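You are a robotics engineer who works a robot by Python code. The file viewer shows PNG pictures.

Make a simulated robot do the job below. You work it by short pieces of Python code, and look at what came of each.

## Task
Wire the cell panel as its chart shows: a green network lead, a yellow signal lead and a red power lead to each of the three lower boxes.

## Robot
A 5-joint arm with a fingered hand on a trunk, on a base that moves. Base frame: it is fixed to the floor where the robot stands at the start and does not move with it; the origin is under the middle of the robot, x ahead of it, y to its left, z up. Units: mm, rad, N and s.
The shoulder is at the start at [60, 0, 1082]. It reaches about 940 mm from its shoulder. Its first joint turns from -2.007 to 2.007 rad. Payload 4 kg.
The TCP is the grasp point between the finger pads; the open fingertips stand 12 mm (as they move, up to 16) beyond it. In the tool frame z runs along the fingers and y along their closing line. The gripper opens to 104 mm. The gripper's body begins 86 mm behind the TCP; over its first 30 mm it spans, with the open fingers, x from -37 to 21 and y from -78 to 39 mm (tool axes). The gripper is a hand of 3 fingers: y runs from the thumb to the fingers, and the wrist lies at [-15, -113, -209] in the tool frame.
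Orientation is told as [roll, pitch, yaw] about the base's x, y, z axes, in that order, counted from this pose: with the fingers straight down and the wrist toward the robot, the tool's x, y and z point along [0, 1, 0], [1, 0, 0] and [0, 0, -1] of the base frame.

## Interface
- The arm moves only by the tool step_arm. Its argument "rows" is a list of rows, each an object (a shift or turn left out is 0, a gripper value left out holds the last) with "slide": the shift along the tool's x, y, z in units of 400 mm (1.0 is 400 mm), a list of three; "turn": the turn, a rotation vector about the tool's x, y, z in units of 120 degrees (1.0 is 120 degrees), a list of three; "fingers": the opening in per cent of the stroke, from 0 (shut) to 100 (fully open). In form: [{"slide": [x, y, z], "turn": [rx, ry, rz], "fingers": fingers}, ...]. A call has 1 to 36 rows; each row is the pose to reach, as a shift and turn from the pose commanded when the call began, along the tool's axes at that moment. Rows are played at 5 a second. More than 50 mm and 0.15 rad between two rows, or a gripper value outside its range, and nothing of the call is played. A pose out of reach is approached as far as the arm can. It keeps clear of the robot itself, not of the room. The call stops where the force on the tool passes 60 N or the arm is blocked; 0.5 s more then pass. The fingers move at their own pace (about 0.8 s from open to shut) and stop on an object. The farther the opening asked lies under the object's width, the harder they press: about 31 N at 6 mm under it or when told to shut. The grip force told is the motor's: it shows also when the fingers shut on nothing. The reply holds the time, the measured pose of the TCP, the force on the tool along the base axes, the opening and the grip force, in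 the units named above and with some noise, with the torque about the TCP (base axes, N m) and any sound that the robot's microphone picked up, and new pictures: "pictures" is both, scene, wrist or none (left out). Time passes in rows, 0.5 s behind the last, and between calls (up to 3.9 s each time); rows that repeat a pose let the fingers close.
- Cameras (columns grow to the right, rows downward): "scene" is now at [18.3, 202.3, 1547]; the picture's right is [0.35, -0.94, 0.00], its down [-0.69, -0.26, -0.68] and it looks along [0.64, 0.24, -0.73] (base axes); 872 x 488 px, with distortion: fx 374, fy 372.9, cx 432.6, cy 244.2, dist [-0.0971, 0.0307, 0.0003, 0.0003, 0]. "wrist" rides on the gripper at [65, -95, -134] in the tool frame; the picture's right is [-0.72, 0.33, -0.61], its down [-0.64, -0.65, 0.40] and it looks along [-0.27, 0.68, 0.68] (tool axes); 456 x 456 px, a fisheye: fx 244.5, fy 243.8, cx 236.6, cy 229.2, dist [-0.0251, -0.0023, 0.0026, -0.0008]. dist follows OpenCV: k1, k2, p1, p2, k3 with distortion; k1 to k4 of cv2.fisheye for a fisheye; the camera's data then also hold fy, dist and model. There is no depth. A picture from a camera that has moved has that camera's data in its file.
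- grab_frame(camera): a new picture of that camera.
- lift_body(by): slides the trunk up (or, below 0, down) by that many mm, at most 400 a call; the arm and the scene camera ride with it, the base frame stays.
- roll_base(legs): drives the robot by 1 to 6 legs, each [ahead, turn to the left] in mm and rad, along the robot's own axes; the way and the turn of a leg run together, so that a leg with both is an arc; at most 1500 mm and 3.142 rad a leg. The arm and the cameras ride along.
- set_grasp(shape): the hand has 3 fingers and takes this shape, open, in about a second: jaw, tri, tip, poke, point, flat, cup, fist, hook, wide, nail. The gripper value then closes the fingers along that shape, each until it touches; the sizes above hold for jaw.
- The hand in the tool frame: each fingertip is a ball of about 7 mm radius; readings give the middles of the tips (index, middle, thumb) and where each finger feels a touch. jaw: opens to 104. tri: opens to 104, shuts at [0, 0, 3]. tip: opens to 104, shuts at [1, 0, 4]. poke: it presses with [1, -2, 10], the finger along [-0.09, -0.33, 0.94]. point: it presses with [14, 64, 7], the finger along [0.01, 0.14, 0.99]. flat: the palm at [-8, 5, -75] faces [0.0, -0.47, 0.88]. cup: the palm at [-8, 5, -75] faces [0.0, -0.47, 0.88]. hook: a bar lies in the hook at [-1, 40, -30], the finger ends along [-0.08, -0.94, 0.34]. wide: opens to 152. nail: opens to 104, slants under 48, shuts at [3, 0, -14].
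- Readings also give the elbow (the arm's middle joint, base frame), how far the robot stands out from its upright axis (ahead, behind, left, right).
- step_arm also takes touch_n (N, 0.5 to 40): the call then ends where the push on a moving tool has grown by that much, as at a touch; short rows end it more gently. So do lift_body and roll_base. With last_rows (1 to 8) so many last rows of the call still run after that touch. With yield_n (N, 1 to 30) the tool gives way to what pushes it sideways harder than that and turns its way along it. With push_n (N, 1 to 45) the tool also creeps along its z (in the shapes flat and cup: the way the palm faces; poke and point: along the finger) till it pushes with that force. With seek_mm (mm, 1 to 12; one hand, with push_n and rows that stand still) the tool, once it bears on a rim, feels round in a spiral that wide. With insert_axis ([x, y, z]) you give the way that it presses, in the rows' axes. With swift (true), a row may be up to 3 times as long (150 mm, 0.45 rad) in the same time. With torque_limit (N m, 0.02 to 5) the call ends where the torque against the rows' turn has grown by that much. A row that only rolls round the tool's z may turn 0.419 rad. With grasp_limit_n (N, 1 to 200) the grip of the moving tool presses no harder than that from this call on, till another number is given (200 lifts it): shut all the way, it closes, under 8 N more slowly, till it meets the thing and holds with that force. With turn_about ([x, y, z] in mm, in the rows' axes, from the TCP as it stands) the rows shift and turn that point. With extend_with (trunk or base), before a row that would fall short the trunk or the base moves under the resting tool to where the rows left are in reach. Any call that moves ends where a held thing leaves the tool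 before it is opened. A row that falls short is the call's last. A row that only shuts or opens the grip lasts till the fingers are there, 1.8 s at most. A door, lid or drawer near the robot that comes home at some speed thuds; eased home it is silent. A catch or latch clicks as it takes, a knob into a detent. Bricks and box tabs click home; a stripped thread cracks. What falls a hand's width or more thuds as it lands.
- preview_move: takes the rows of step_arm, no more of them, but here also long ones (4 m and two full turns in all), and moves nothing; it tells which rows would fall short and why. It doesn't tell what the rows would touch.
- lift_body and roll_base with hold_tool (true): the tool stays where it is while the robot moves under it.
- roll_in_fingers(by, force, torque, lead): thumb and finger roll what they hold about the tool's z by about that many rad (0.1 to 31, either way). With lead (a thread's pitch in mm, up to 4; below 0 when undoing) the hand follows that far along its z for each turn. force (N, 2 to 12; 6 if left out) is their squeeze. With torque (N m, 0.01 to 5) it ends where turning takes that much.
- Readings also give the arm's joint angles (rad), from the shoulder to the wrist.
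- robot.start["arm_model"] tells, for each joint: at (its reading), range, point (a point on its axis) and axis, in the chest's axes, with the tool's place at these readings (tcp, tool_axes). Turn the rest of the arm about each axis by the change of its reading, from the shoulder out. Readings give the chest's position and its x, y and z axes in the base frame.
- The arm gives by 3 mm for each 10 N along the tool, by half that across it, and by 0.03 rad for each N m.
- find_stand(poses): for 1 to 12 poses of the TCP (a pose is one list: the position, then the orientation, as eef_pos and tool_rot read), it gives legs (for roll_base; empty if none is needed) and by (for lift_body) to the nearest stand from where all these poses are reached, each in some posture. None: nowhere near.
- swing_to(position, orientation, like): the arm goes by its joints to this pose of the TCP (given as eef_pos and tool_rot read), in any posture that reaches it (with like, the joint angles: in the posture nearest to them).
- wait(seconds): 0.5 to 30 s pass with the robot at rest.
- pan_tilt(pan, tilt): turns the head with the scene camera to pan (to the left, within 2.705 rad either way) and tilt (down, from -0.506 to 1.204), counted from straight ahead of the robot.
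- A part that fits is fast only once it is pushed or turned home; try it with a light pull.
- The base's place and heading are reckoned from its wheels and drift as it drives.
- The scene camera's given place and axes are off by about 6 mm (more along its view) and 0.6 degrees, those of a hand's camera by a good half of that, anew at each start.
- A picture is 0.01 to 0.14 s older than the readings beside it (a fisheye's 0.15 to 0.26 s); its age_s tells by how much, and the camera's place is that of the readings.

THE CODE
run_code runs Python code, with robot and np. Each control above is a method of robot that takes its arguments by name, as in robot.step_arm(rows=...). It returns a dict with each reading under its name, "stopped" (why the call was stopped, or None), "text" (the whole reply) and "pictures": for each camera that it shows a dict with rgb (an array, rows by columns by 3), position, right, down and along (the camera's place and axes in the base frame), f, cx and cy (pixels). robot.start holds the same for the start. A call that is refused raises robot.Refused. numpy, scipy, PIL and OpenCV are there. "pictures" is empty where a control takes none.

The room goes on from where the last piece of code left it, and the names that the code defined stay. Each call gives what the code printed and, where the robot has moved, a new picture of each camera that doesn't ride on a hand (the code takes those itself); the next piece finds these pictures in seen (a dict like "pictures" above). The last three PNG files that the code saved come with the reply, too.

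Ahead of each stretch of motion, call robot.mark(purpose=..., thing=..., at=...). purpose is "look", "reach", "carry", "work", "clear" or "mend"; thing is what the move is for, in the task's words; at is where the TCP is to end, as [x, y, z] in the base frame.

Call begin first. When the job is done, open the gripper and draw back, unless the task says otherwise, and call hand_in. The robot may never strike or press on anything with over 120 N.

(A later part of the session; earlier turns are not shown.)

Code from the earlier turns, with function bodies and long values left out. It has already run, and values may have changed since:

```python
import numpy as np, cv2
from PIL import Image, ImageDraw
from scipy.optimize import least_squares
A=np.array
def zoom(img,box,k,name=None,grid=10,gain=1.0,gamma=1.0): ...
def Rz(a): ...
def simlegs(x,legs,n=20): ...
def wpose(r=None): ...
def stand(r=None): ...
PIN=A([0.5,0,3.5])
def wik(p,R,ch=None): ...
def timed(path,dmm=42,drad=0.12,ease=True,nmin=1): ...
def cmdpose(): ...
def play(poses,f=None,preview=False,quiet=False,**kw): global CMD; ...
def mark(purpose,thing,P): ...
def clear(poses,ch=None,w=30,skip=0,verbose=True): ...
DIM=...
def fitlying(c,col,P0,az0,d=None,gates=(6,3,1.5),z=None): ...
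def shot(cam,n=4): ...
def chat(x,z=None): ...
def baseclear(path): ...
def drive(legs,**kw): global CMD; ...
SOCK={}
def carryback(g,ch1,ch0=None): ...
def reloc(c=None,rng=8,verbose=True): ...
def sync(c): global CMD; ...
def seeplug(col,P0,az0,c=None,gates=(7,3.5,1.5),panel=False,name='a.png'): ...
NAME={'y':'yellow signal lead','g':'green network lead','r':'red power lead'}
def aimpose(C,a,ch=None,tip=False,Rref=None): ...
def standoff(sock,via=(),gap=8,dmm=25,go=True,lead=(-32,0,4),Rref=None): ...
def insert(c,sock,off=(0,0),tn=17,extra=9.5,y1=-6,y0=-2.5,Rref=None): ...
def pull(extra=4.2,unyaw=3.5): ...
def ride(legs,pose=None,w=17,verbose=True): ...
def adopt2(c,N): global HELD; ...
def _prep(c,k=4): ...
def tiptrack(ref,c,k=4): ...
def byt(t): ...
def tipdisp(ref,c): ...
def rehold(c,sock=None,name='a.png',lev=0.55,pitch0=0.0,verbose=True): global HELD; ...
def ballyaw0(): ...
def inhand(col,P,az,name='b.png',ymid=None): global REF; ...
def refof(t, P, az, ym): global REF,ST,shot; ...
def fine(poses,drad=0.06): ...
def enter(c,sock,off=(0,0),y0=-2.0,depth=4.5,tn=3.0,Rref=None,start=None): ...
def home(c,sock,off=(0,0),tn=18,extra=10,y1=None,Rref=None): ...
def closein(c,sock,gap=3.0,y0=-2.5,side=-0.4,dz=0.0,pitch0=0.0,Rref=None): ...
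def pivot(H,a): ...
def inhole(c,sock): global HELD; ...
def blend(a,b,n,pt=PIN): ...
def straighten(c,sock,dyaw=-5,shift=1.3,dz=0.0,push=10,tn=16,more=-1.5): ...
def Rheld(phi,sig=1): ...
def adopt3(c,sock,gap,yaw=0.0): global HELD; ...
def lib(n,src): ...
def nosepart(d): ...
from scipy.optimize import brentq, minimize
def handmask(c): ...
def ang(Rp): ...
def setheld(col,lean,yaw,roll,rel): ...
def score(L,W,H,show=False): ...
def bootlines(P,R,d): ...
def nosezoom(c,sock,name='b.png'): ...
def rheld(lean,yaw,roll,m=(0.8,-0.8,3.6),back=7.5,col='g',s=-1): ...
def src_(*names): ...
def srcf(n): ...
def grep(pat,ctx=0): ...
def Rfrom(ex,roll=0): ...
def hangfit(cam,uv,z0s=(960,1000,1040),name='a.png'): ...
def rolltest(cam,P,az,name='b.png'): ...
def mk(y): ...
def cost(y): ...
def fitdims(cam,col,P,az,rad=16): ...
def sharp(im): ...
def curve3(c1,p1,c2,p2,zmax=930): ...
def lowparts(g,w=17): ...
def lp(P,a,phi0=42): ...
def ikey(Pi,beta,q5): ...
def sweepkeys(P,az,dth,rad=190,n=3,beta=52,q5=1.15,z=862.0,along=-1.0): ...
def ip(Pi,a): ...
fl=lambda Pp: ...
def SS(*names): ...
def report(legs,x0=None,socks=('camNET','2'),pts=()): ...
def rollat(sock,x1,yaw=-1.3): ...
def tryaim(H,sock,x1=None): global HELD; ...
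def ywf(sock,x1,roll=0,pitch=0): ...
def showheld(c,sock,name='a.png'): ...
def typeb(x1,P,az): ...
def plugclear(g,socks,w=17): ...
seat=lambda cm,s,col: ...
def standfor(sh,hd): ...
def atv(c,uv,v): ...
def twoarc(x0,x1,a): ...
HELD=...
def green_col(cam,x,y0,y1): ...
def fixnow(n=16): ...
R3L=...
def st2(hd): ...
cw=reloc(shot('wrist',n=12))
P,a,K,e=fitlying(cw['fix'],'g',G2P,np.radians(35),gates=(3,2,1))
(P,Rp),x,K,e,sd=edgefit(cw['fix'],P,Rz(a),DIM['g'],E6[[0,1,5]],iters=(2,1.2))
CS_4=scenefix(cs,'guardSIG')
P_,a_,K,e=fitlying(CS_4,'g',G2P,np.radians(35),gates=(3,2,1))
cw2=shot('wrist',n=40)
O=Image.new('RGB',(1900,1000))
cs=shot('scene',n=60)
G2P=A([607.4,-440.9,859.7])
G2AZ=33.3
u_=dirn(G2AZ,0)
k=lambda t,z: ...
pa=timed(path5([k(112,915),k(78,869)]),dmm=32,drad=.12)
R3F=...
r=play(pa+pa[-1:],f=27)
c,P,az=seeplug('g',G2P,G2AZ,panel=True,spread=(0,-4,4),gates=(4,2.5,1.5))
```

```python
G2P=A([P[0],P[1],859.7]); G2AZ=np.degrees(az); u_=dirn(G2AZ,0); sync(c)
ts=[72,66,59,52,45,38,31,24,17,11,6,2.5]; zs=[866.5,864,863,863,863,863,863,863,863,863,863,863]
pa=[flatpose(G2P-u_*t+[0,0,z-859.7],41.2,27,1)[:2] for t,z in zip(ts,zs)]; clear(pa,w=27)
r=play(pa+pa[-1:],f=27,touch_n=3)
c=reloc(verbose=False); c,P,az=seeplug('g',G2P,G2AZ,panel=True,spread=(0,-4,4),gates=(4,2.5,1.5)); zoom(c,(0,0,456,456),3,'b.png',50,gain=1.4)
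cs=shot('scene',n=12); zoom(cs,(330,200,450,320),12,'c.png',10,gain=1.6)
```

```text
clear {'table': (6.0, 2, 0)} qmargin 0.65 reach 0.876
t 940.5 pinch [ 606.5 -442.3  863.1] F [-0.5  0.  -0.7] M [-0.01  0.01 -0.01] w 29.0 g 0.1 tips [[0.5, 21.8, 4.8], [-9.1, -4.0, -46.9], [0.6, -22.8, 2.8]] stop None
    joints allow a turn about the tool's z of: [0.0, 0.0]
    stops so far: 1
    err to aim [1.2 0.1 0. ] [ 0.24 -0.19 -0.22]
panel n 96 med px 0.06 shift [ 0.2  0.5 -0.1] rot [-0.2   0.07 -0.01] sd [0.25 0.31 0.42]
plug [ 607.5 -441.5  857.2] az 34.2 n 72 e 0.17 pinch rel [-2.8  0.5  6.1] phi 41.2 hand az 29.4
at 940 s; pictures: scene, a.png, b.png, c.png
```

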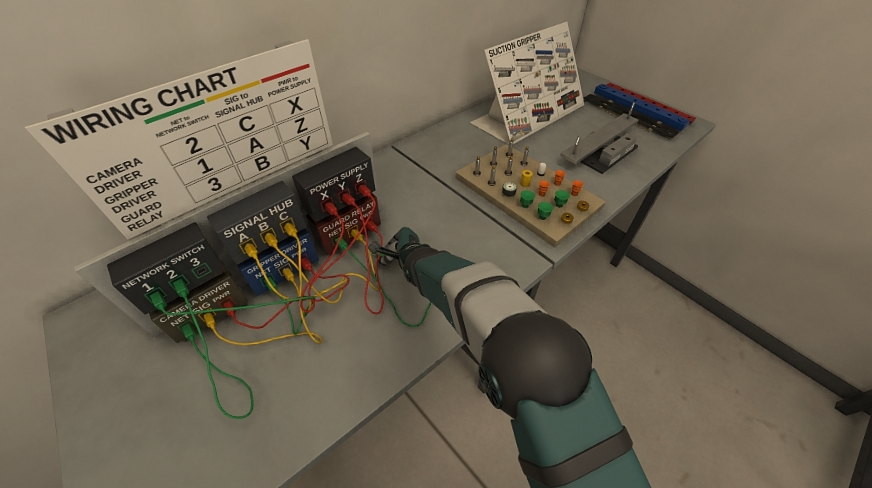

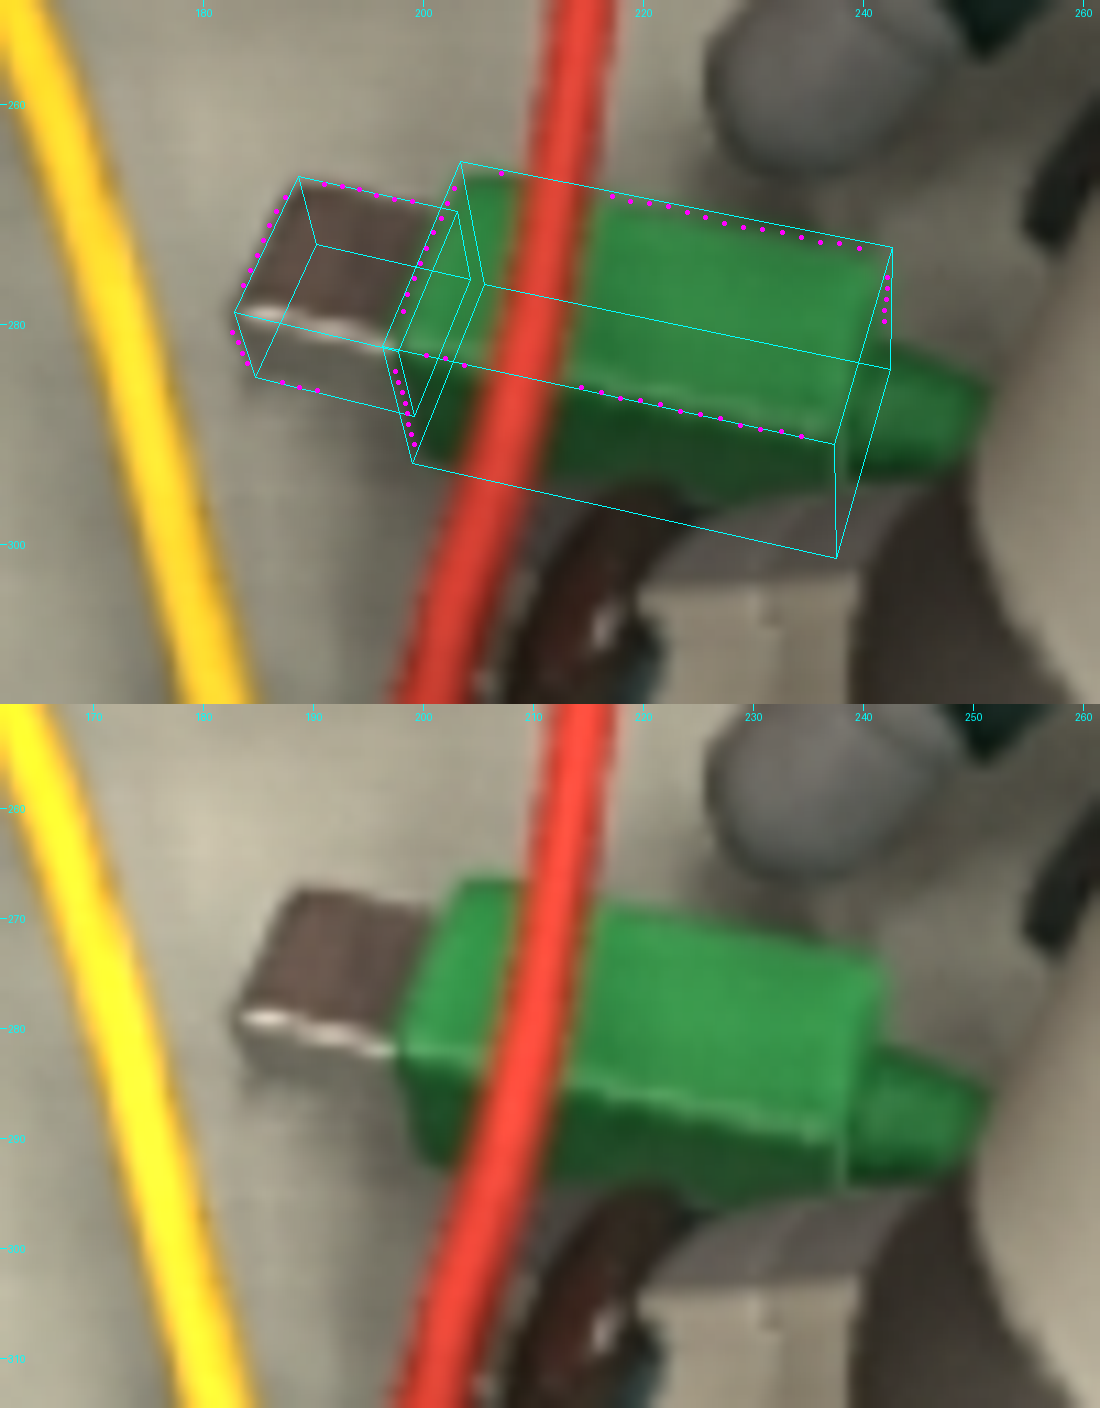

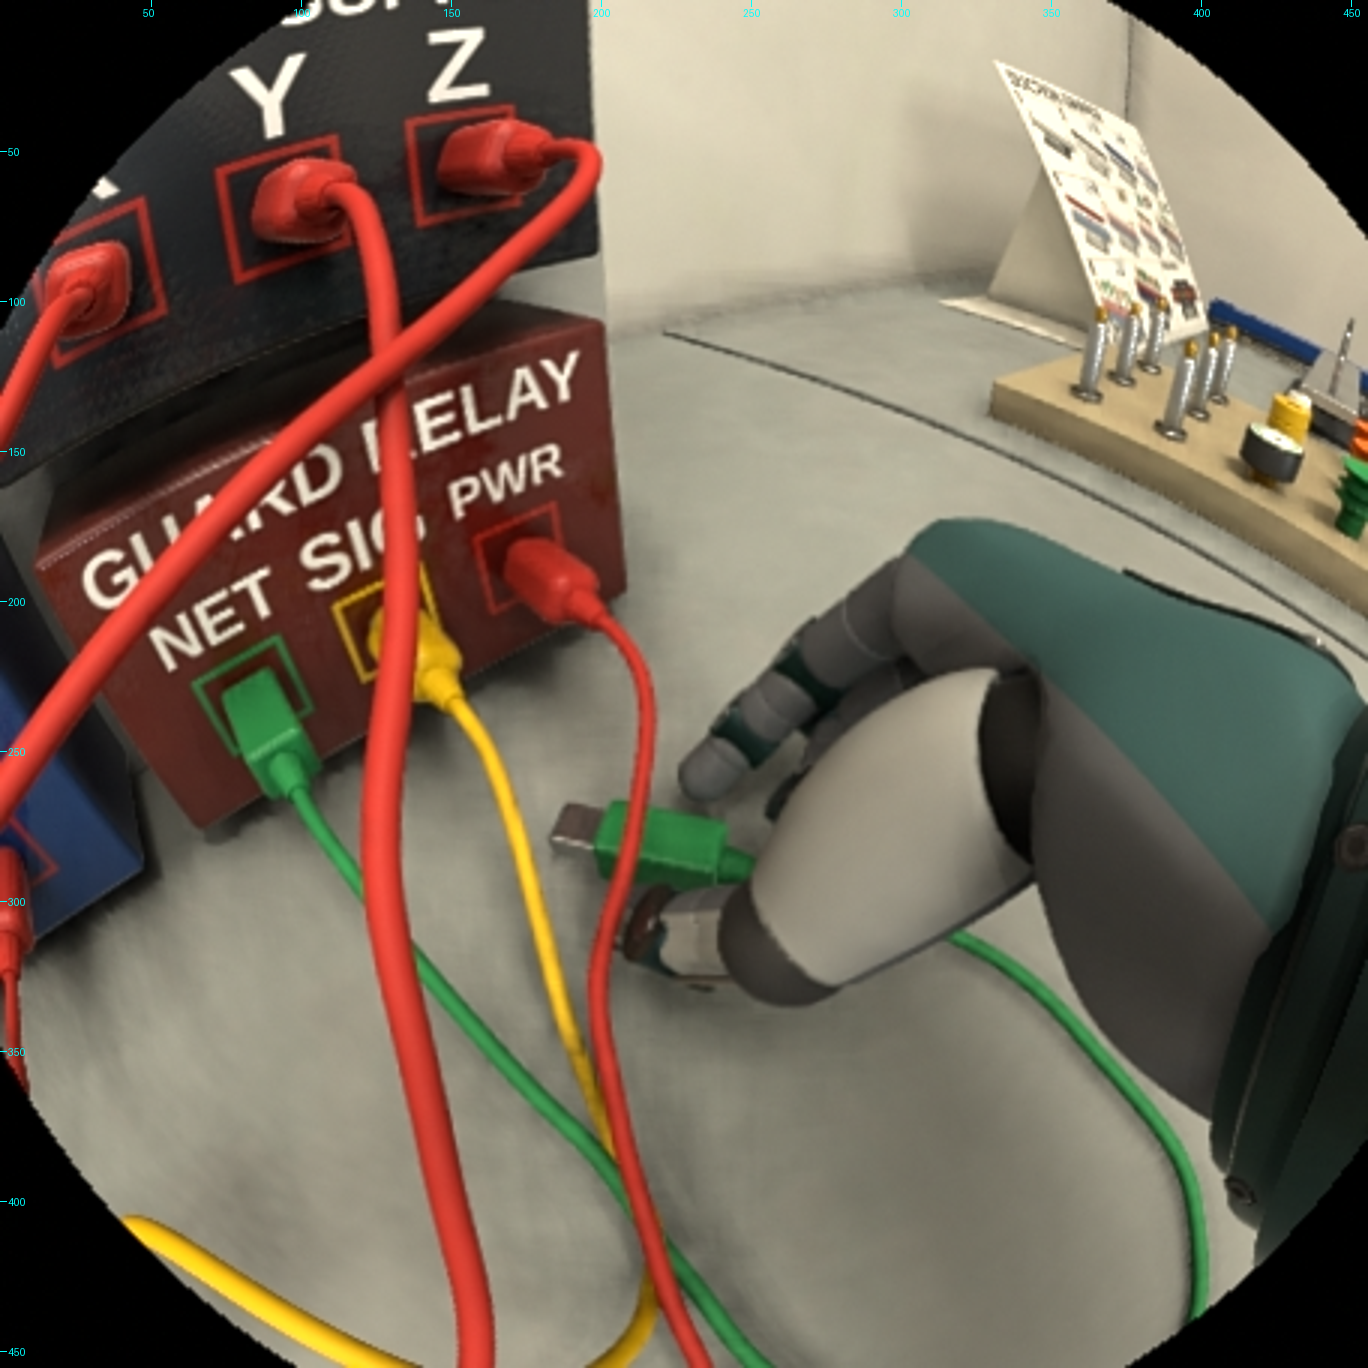

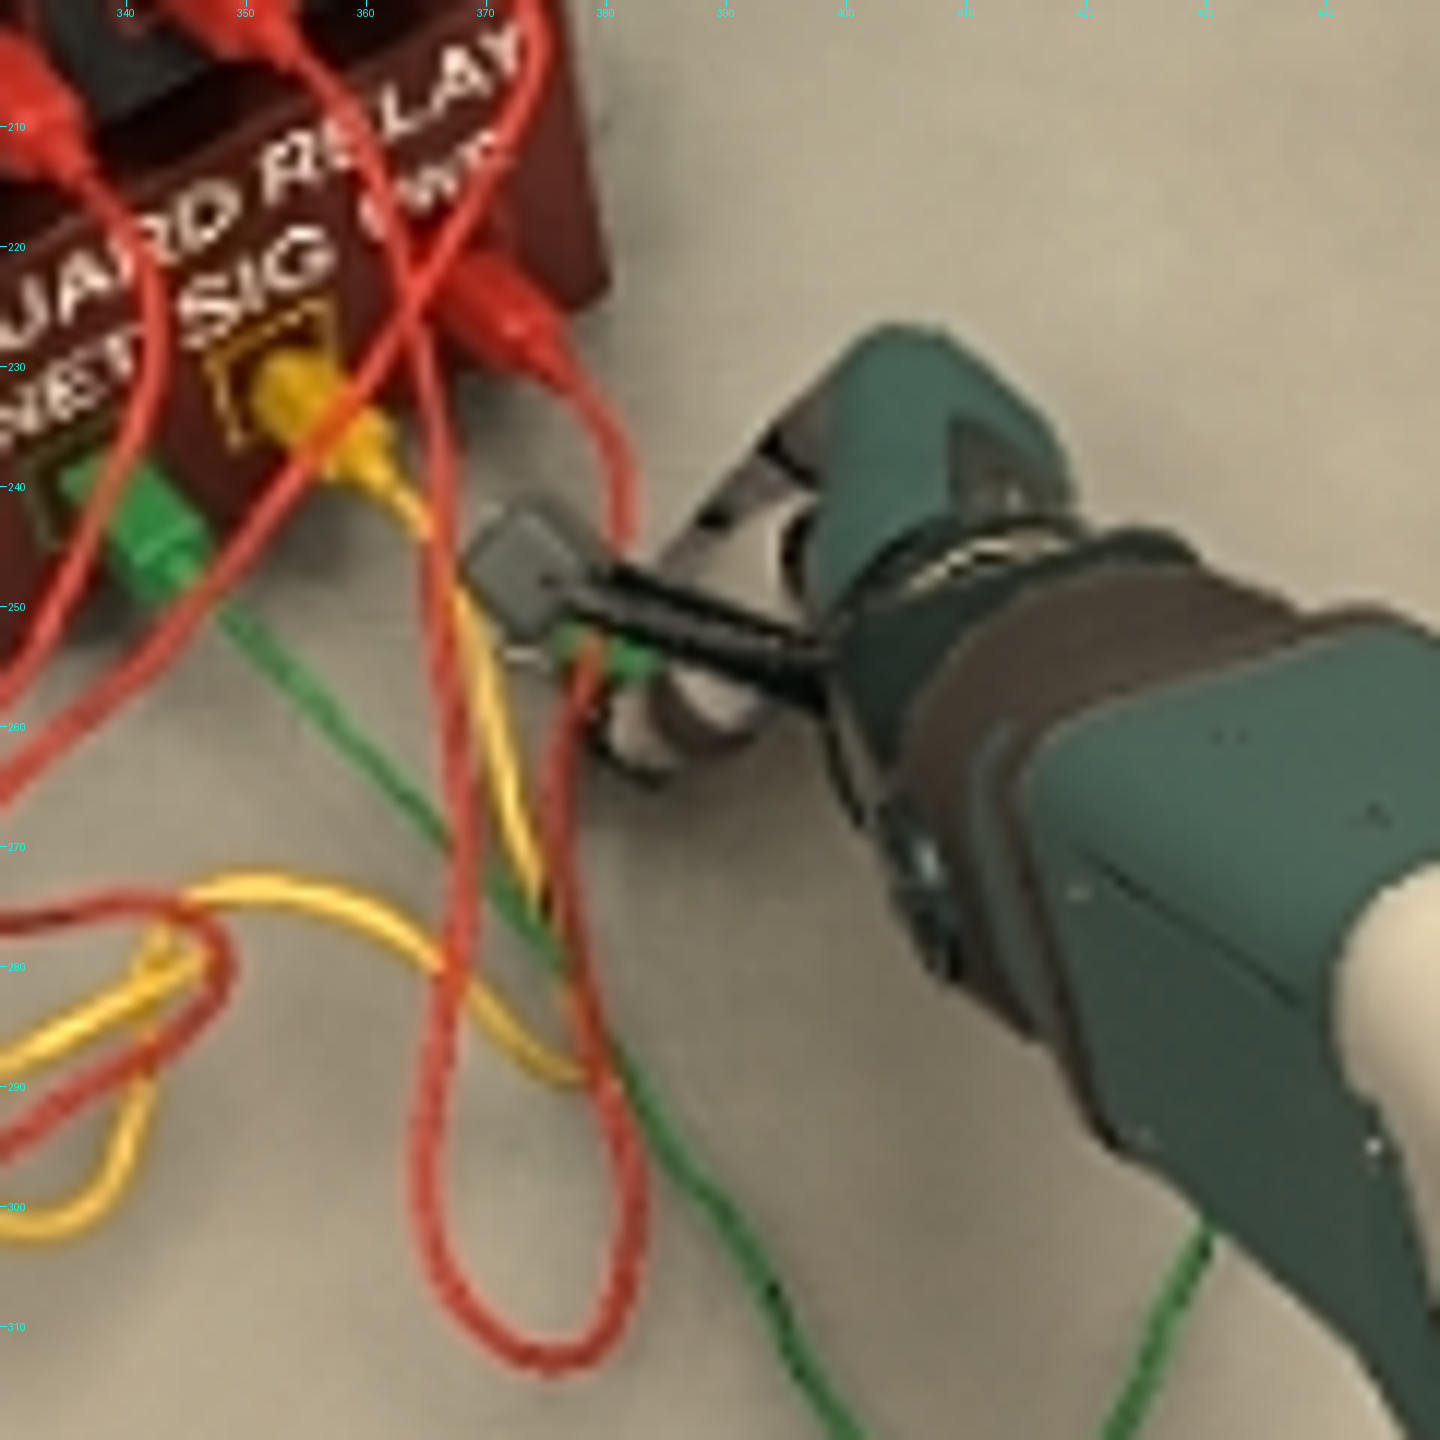

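```python
c=pinch2(c,P,az,'g',back=2.5,side=0.7,up=-3.0,panel=True,f=27); print(ST['grasp_force'],ST['grip_width'],ST['touch'])
```

```text
t 942.0 pinch [ 604.3 -443.7  861.5] F [-0.9 -0.2  0.8] M [-0.06  0.02 -0.01] w 8.8 g 3.0 tips [[-0.3, 14.5, 4.2], [-8.3, -2.5, -50.7], [0.3, -12.2, 3.2]] stop None
    mean force: [-0.42, -0.43, 0.34]
    touch: [[0.6, 9.0, 4.6], -, [-0.1, -6.5, 4.0]]
    joints allow a turn about the tool's z of: [0.0, 0.0]
    stops so far: 1
    err to aim [-0.7 -1.4  1.1] [-0.18 -0.41 -0.04]
t 942.7 pinch [ 604.4 -443.7  861.4] F [ 0.5  0.1 -0.3] M [ 0.   -0.06 -0.01] w 7.9 g 30.7 tips [[0.0, 12.7, 4.2], [-7.8, -3.4, -55.1], [-0.1, -10.2, 2.8]] stop None
    mean force: [0.17, -0.29, 0.52]
    touch: [[0.7, 9.5, 3.6], -, [0.4, -6.0, 3.1]]
    joints allow a turn about the tool's z of: [0.0, 0.0]
    stops so far: 1
    err to aim [-0.6 -1.4  1. ] [-0.16 -0.33 -0.04]
lean 41.3 yaw 5.6 roll -0.4 pinch rel [-0.6  2.7  3.4] 53 0.12 dz 0.0
30.7 7.9 [[0.7, 9.5, 3.6], None, [0.4, -6.0, 3.1]]
at 943 s; pictures: scene, a.png
```

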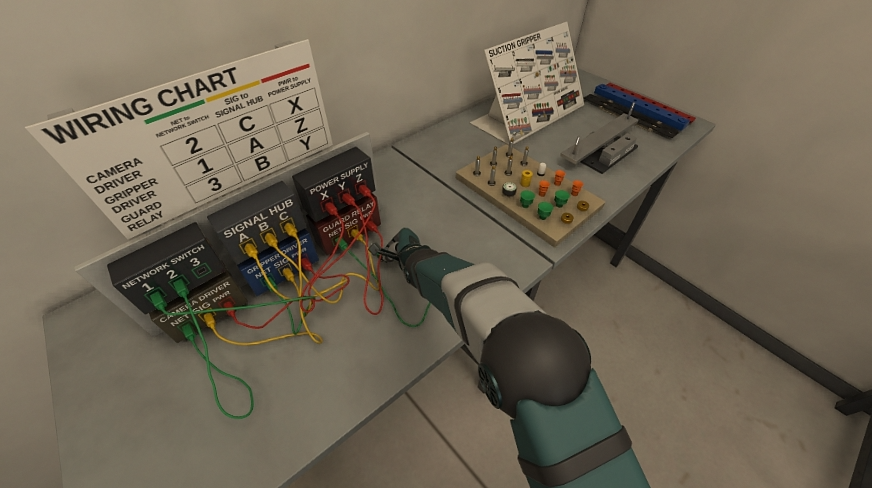

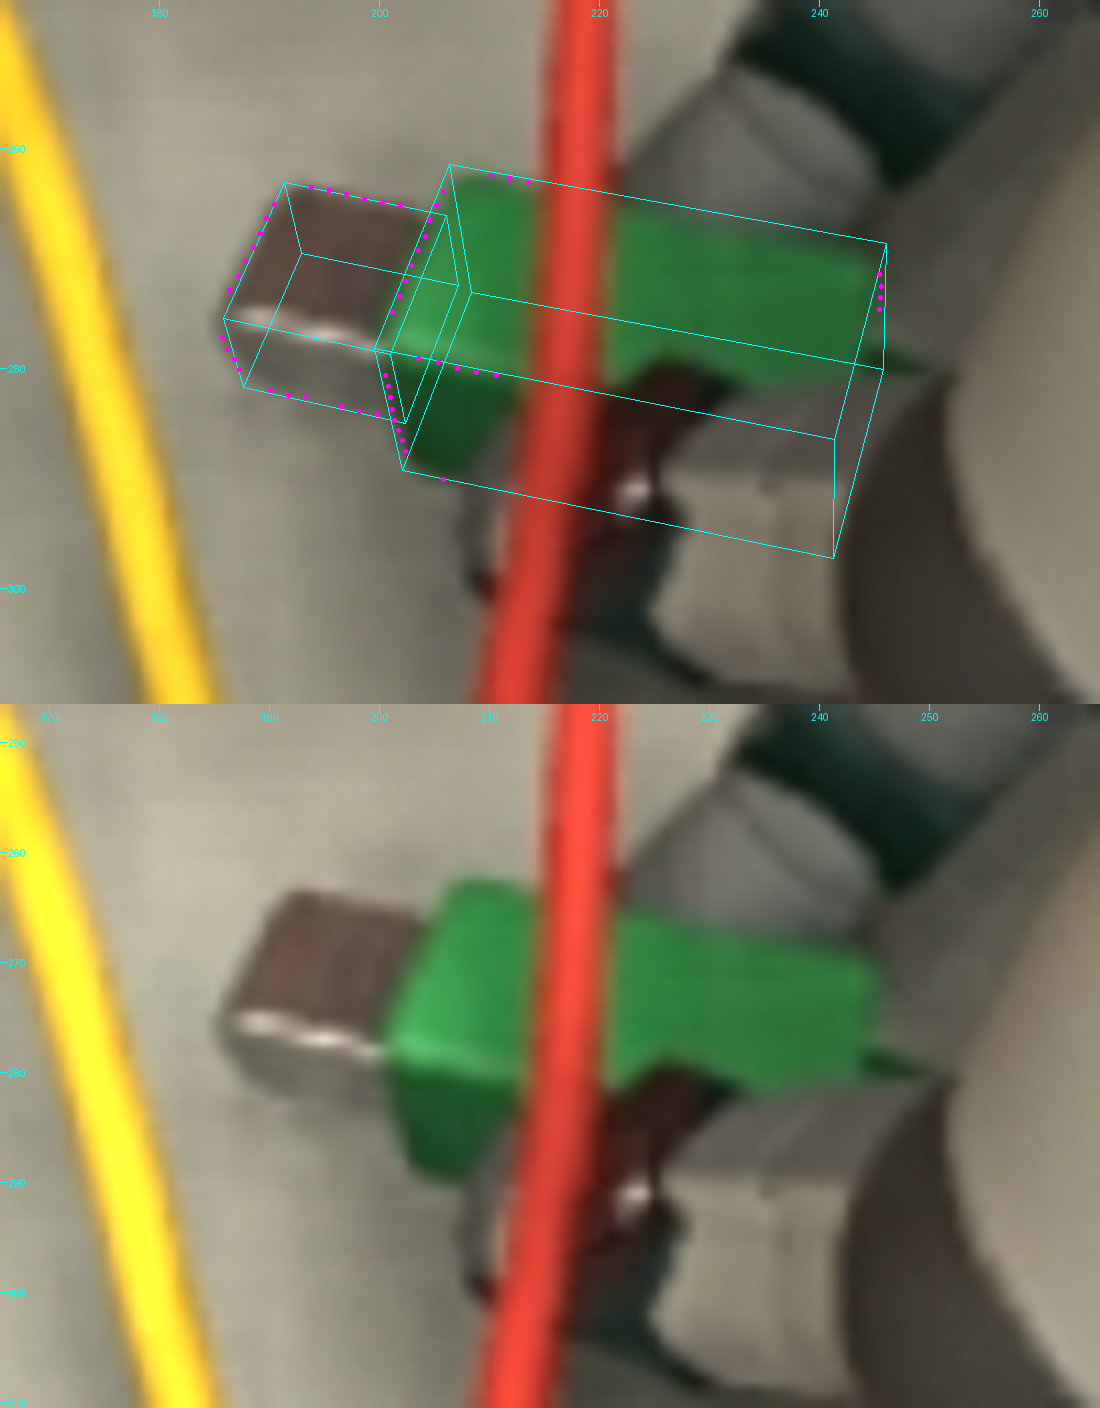

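```python
sety(1.9); print(heldinfo()); HELD_G2=dict(HELD); x0=stand(); S=SOCK['3']; Sx=S[:2]+[-22,0]
for D in (780,800,820):
    a=brentq(lambda a:ywf('3',standfor(Sx-D*dirn(a,0)[:2],-138))+.4,-54,-46); sh=Sx-D*dirn(a,0)[:2]
    s=least_squares(lambda y:(lambda e:(e[:2]+60*A([np.cos(e[2]),np.sin(e[2])])-sh))(simlegs(x0,[[y[0]*100,y[1]]],10)[-1]),[-8,-.8]); L=[[s.x[0]*100,s.x[1]]]; pth=simlegs(x0,L); x1=pth[-1]; q=aim2(S,0,0,ch=chat(x1))
    print(D,round(a,1),sh.round(),np.round(L,2),round(np.degrees(x1[2])),baseclear(pth),'rr %.2f'%wik(q[0],q[1],chat(x1))[2],wik(q[0],q[1],chat(x1))[0].round(2))
    for Pr in ((450,-490),(430,-500),(470,-480)):
        g=flatpose(A([Pr[0],Pr[1],1000.]),41.3,27,1)[:2]; print('    ',Pr,[carryback(g,chat(x0),chat(x))[0].round()[:2].tolist() for x in pth[5::5]])
```

```text
lean 41.3 yaw 5.6 roll -0.4 pinch rel [-0.4  1.9  2.2]
780 -51.8 [187. 514.] [[-832.99   -0.87]] -144 {'legL': 11, 'barL': 28, 'edge': 278} rr 0.85 [-1.55  0.76  1.34  0.1   0.95]
     (450, -490) [[398.0, -408.0], [367.0, -317.0], [357.0, -220.0], [368.0, -124.0]]
     (430, -500) [[376.0, -414.0], [345.0, -317.0], [335.0, -216.0], [347.0, -116.0]]
     (470, -480) [[419.0, -403.0], [389.0, -316.0], [379.0, -225.0], [388.0, -133.0]]
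800 -51.9 [175. 530.] [[-839.93   -0.82]] -141 {'legL': 28, 'barL': 46, 'edge': 294} rr 0.88 [-1.5   0.82  1.22  0.16  0.95]
     (450, -490) [[403.0, -400.0], [377.0, -301.0], [372.0, -199.0], [388.0, -98.0]]
     (430, -500) [[381.0, -405.0], [355.0, -302.0], [350.0, -196.0], [367.0, -90.0]]
     (470, -480) [[424.0, -394.0], [399.0, -300.0], [394.0, -202.0], [409.0, -106.0]]
820 -52.0 [164. 546.] [[-848.47   -0.77]] -138 {'legL': 43, 'barL': 63, 'edge': 309} rr 0.90 [-1.45  0.89  1.1   0.21  0.95]
     (450, -490) [[407.0, -391.0], [387.0, -285.0], [387.0, -177.0], [408.0, -70.0]]
     (430, -500) [[386.0, -397.0], [364.0, -286.0], [365.0, -174.0], [386.0, -64.0]]
     (470, -480) [[429.0, -385.0], [409.0, -283.0], [409.0, -179.0], [429.0, -77.0]]
at 943 s; pictures: none, as the robot has not moved
```

```python
sync(c); P0=cmdpose()[0]+cmdpose()[1]@PIN
k=lambda t,z,s=0:key5(flatpose(A([P0[0],P0[1],z])-u_*t+dirn(G2AZ-90,0)*s,41.3,27,1)[:2])
pa=timed(path5([k(14,863.5),k(45,866),k(72,876,2),k(86,915,4),k(88,1000,4)]),dmm=16,drad=.1); clear(pa,w=17)
print([leadclear(g,R3F) for g in pa]); mark('carry',NAME['g'],S+[-25,0,0]); r=play(pa,f=0,touch_n=4)
c=reloc(verbose=False); c=reloc(shot('wrist',n=12)); showheld(c,'3'); print(bodyfit(c,nose=True).round(2)); zoom(c,(0,0,456,456),3,'b.png',50,gain=1.4)
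```

```text
clear {'table': (4.9, 0, 1)} qmargin 0.66 reach 0.873
[(6.2, 2), (2.8, 3), (-1.8, 3), (-1.1, 1), (5.4, 23), (13.8, 23), (24.1, 23), (35.9, 23), (48.1, 23), (61.1, 23), (74.6, 23), (80.5, 23), (81.2, 23), (82.6, 23), (83.3, 23)]
t 951.1 pinch [ 535.  -497.7 1000. ] F [-0.8  0.2 -0.1] M [-0.01 -0.01 -0.04] w 7.3 g 31.2 tips [[0.1, 13.2, 3.3], [-8.1, -2.2, -58.6], [-0.1, -10.2, 2.8]] stop None
    touch: [[0.2, 10.3, 4.1], -, [0.3, -5.8, 3.0]]
    joints allow a turn about the tool's z of: [0.0, 0.0]
    stops so far: 1
    err to aim [-1.  -3.7 -0. ] [ 0.27  0.11 -0.45]
panel n 82 med px 0.05 shift [0.6 0.5 0.1] rot [-0.21  0.23 -0.  ] sd [0.89 0.61 0.51]
[[39.89  6.27  0.11 59.    0.15 -0.21  2.12  2.16]
 [38.71  5.7  -0.7  60.    0.16 -0.22  1.87  2.27]
 [44.47  3.3   0.39 56.    0.12 -0.6   2.34  2.56]]
at 951 s; pictures: scene, a.png, b.png
```

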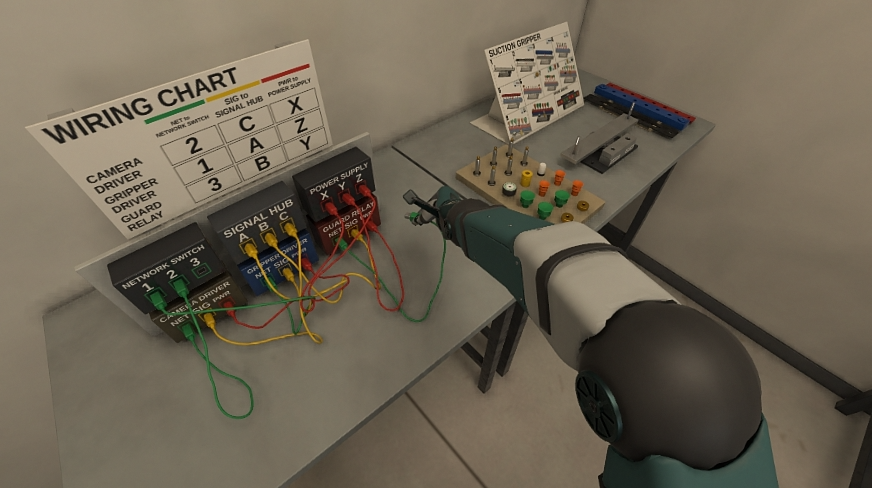

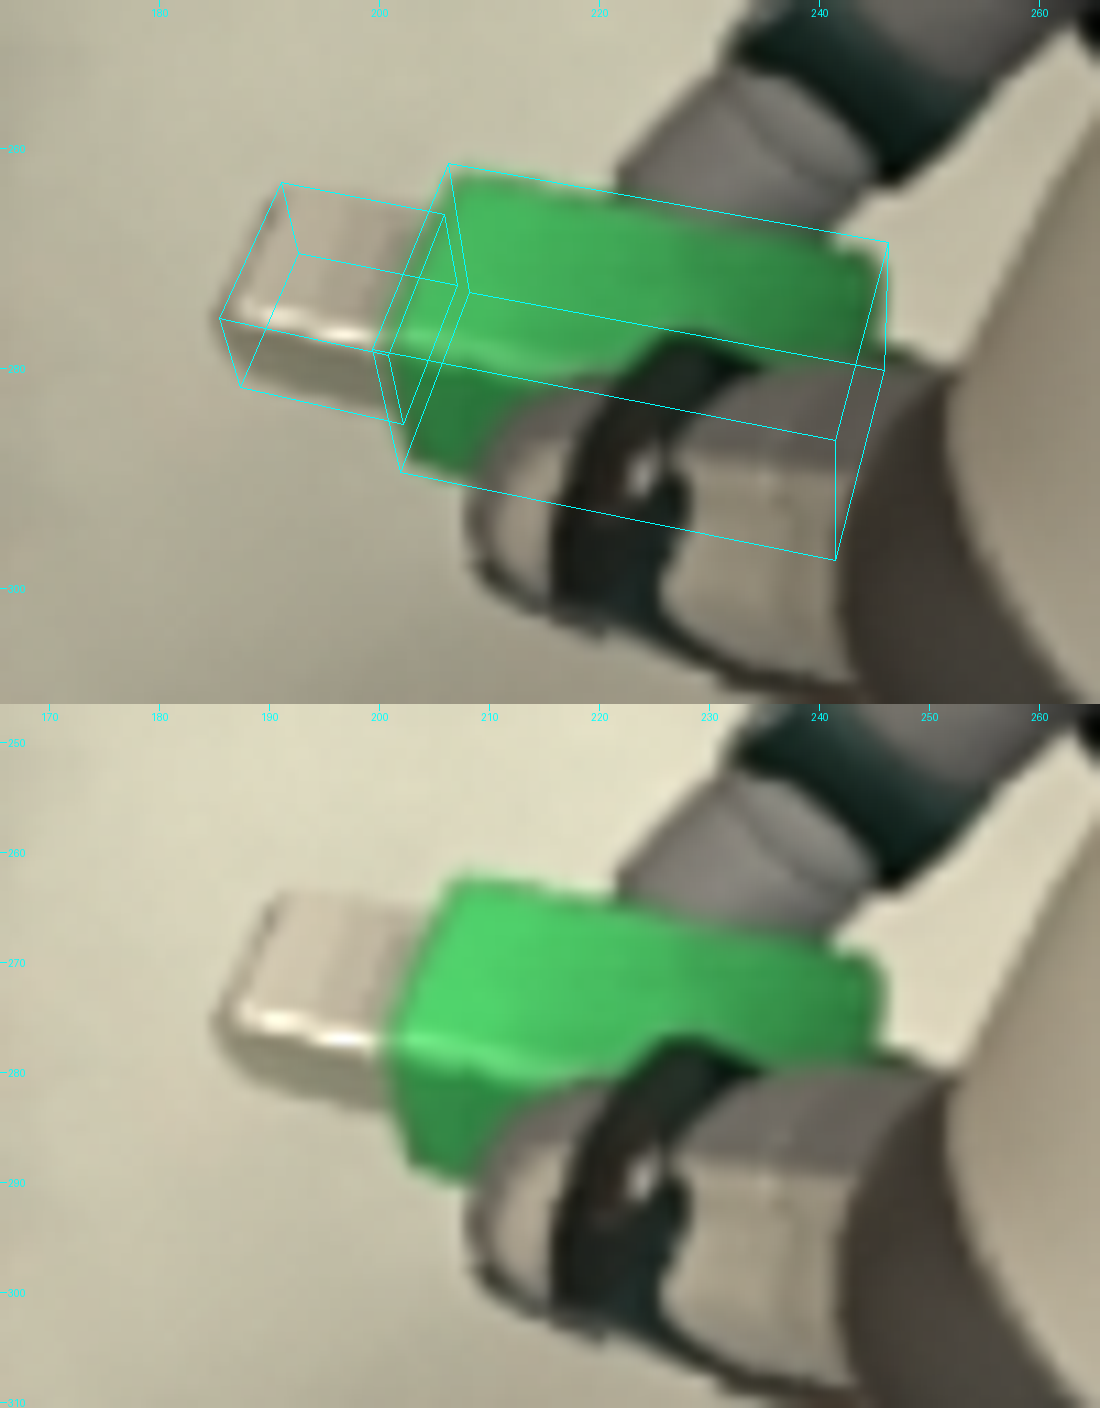

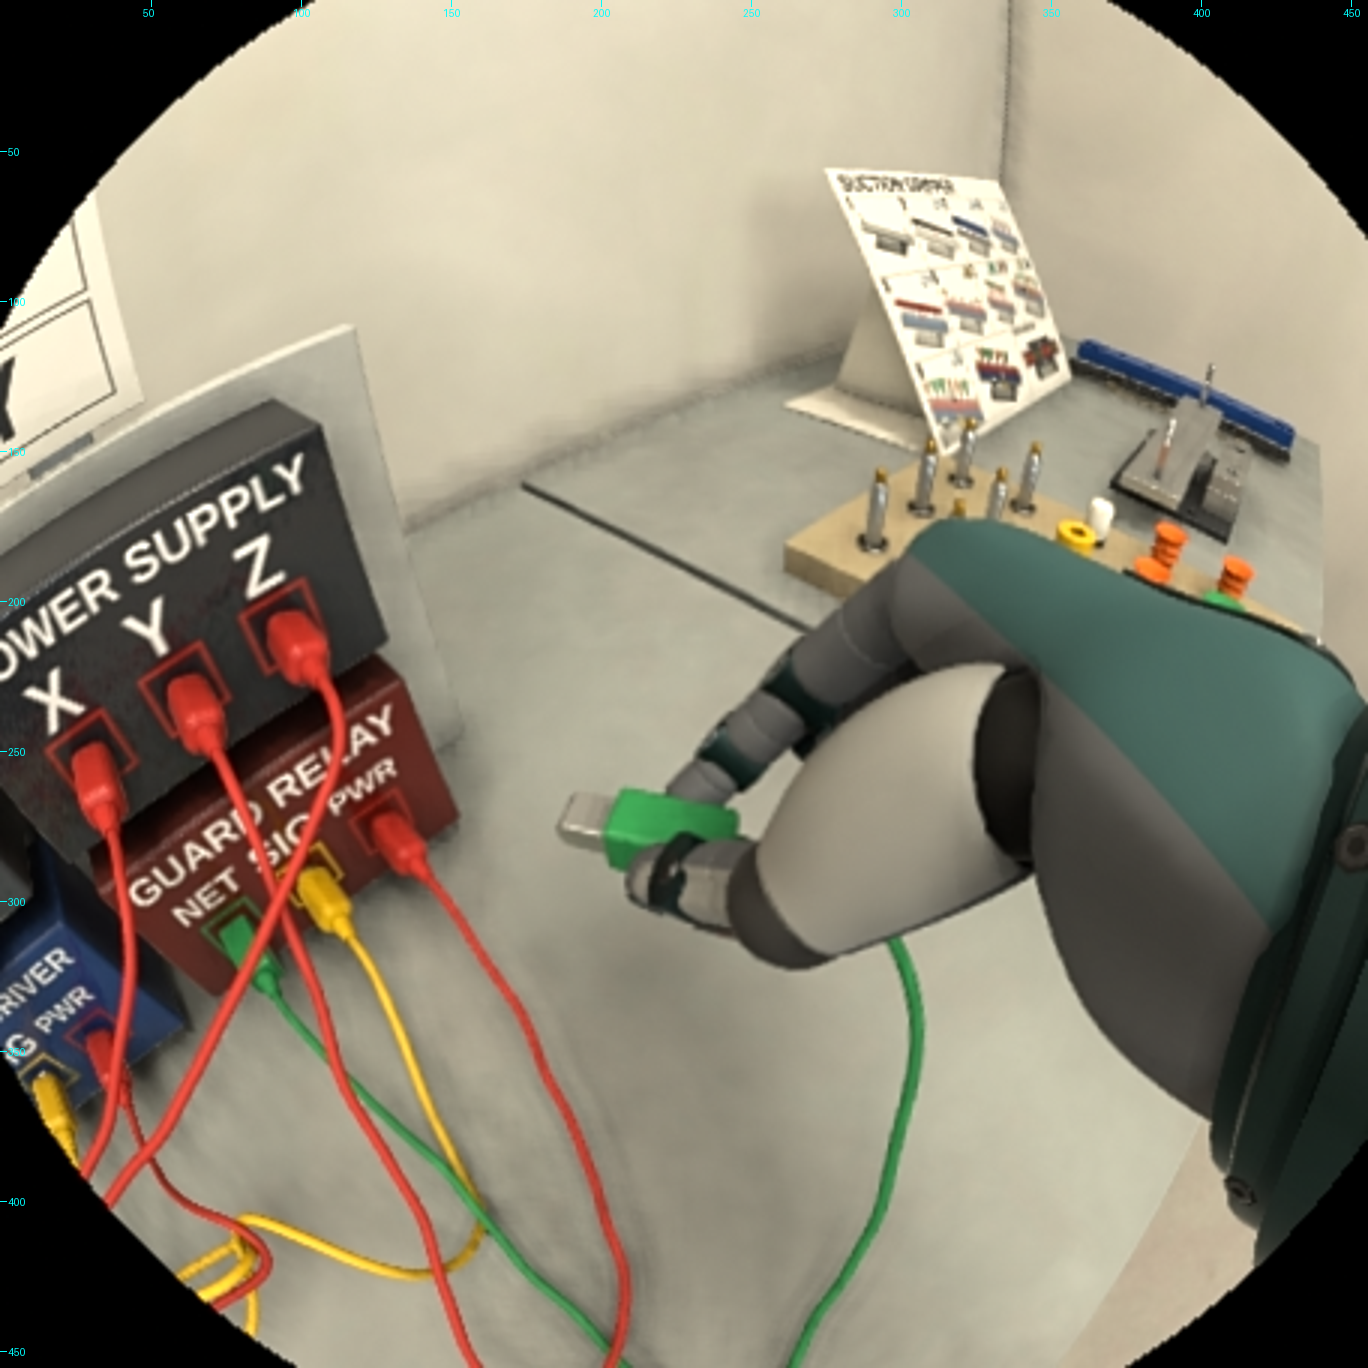

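```python
x0=stand(); D=802
a=brentq(lambda a:ywf('3',standfor(Sx-D*dirn(a,0)[:2],-140))+.4,-54,-46); sh=Sx-D*dirn(a,0)[:2]
s=least_squares(lambda y:(lambda e:(e[:2]+60*A([np.cos(e[2]),np.sin(e[2])])-sh))(simlegs(x0,[[y[0]*100,y[1]]],10)[-1]),[-8,-.8]); LEG=[[s.x[0]*100,s.x[1]]]; pth=simlegs(x0,LEG)
ge,xe,wv=ride(LEG); print(LEG,[carryback(wpose(),chat(x0),chat(x))[0].round()[:2].tolist() for x in pth[::4]])
assert wv>40 and baseclear(pth)['legL']>22
r=drive(LEG); c=reloc(rng=25); c=reloc(shot('wrist',n=12)); print(stand(),ywf('3',stand()),key5().round(1)); showheld(c,'3'); print(bodyfit(c,nose=True).round(2))
cs=shot('scene',n=12); CS_5=scenefix(cs); zoom(CS_5,(270,130,460,310),9,'b.png',10,gain=1.6); zoom(c,(0,0,456,456),3,'c.png',50,gain=1.4)
```

```text
ride {} tool ends [ 443. -162. 1005.] stand [221. 570.] -140.7 {'legL': 30, 'barL': 49, 'edge': 296}
[[np.float64(-842.9078904933128), np.float64(-0.8223655922747845)]] [[534.0, -499.0], [493.0, -440.0], [463.0, -375.0], [443.0, -306.0], [436.0, -235.0], [439.0, -164.0]]
t 956.5 pinch [ 442.7 -160.7 1002.4] F [-0.1  0.1  0.8] M [-0.03 -0.02  0.02] w 7.3 g 30.9 tips [[0.1, 13.2, 3.3], [-8.1, -2.2, -58.6], [-0.1, -10.2, 2.8]] stop None
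    touch: [[-0.1, 10.0, 3.9], -, [0.6, -6.5, 3.2]]
    stops so far: 1
    cut short: leg 1
stand [234.732 577.931  -2.473] wanted [221.023 569.895  -2.456]
panel n 65 med px 0.05 shift [ 4.6 10.8 -2.3] rot [-0.09  0.29  0.5 ] sd [0.97 1.26 1.03]
panel n 64 med px 0.05 shift [ 0.6  0.1 -0.2] rot [-0.08  0.28  0.01] sd [0.99 1.25 1.03]
[232.91  586.553  -2.464] -1.8 [ 447.5 -150.2 1000.3   37.2    1. ]
[[40.21  6.07 -1.28 60.    0.15 -0.55  2.68  2.72]
 [39.68  5.72 -1.78 61.    0.15 -0.57  2.56  2.78]
 [40.26  5.98 -1.26 60.    0.15 -0.56  2.66  2.72]]
at 957 s; pictures: scene, a.png, b.png, c.png
```

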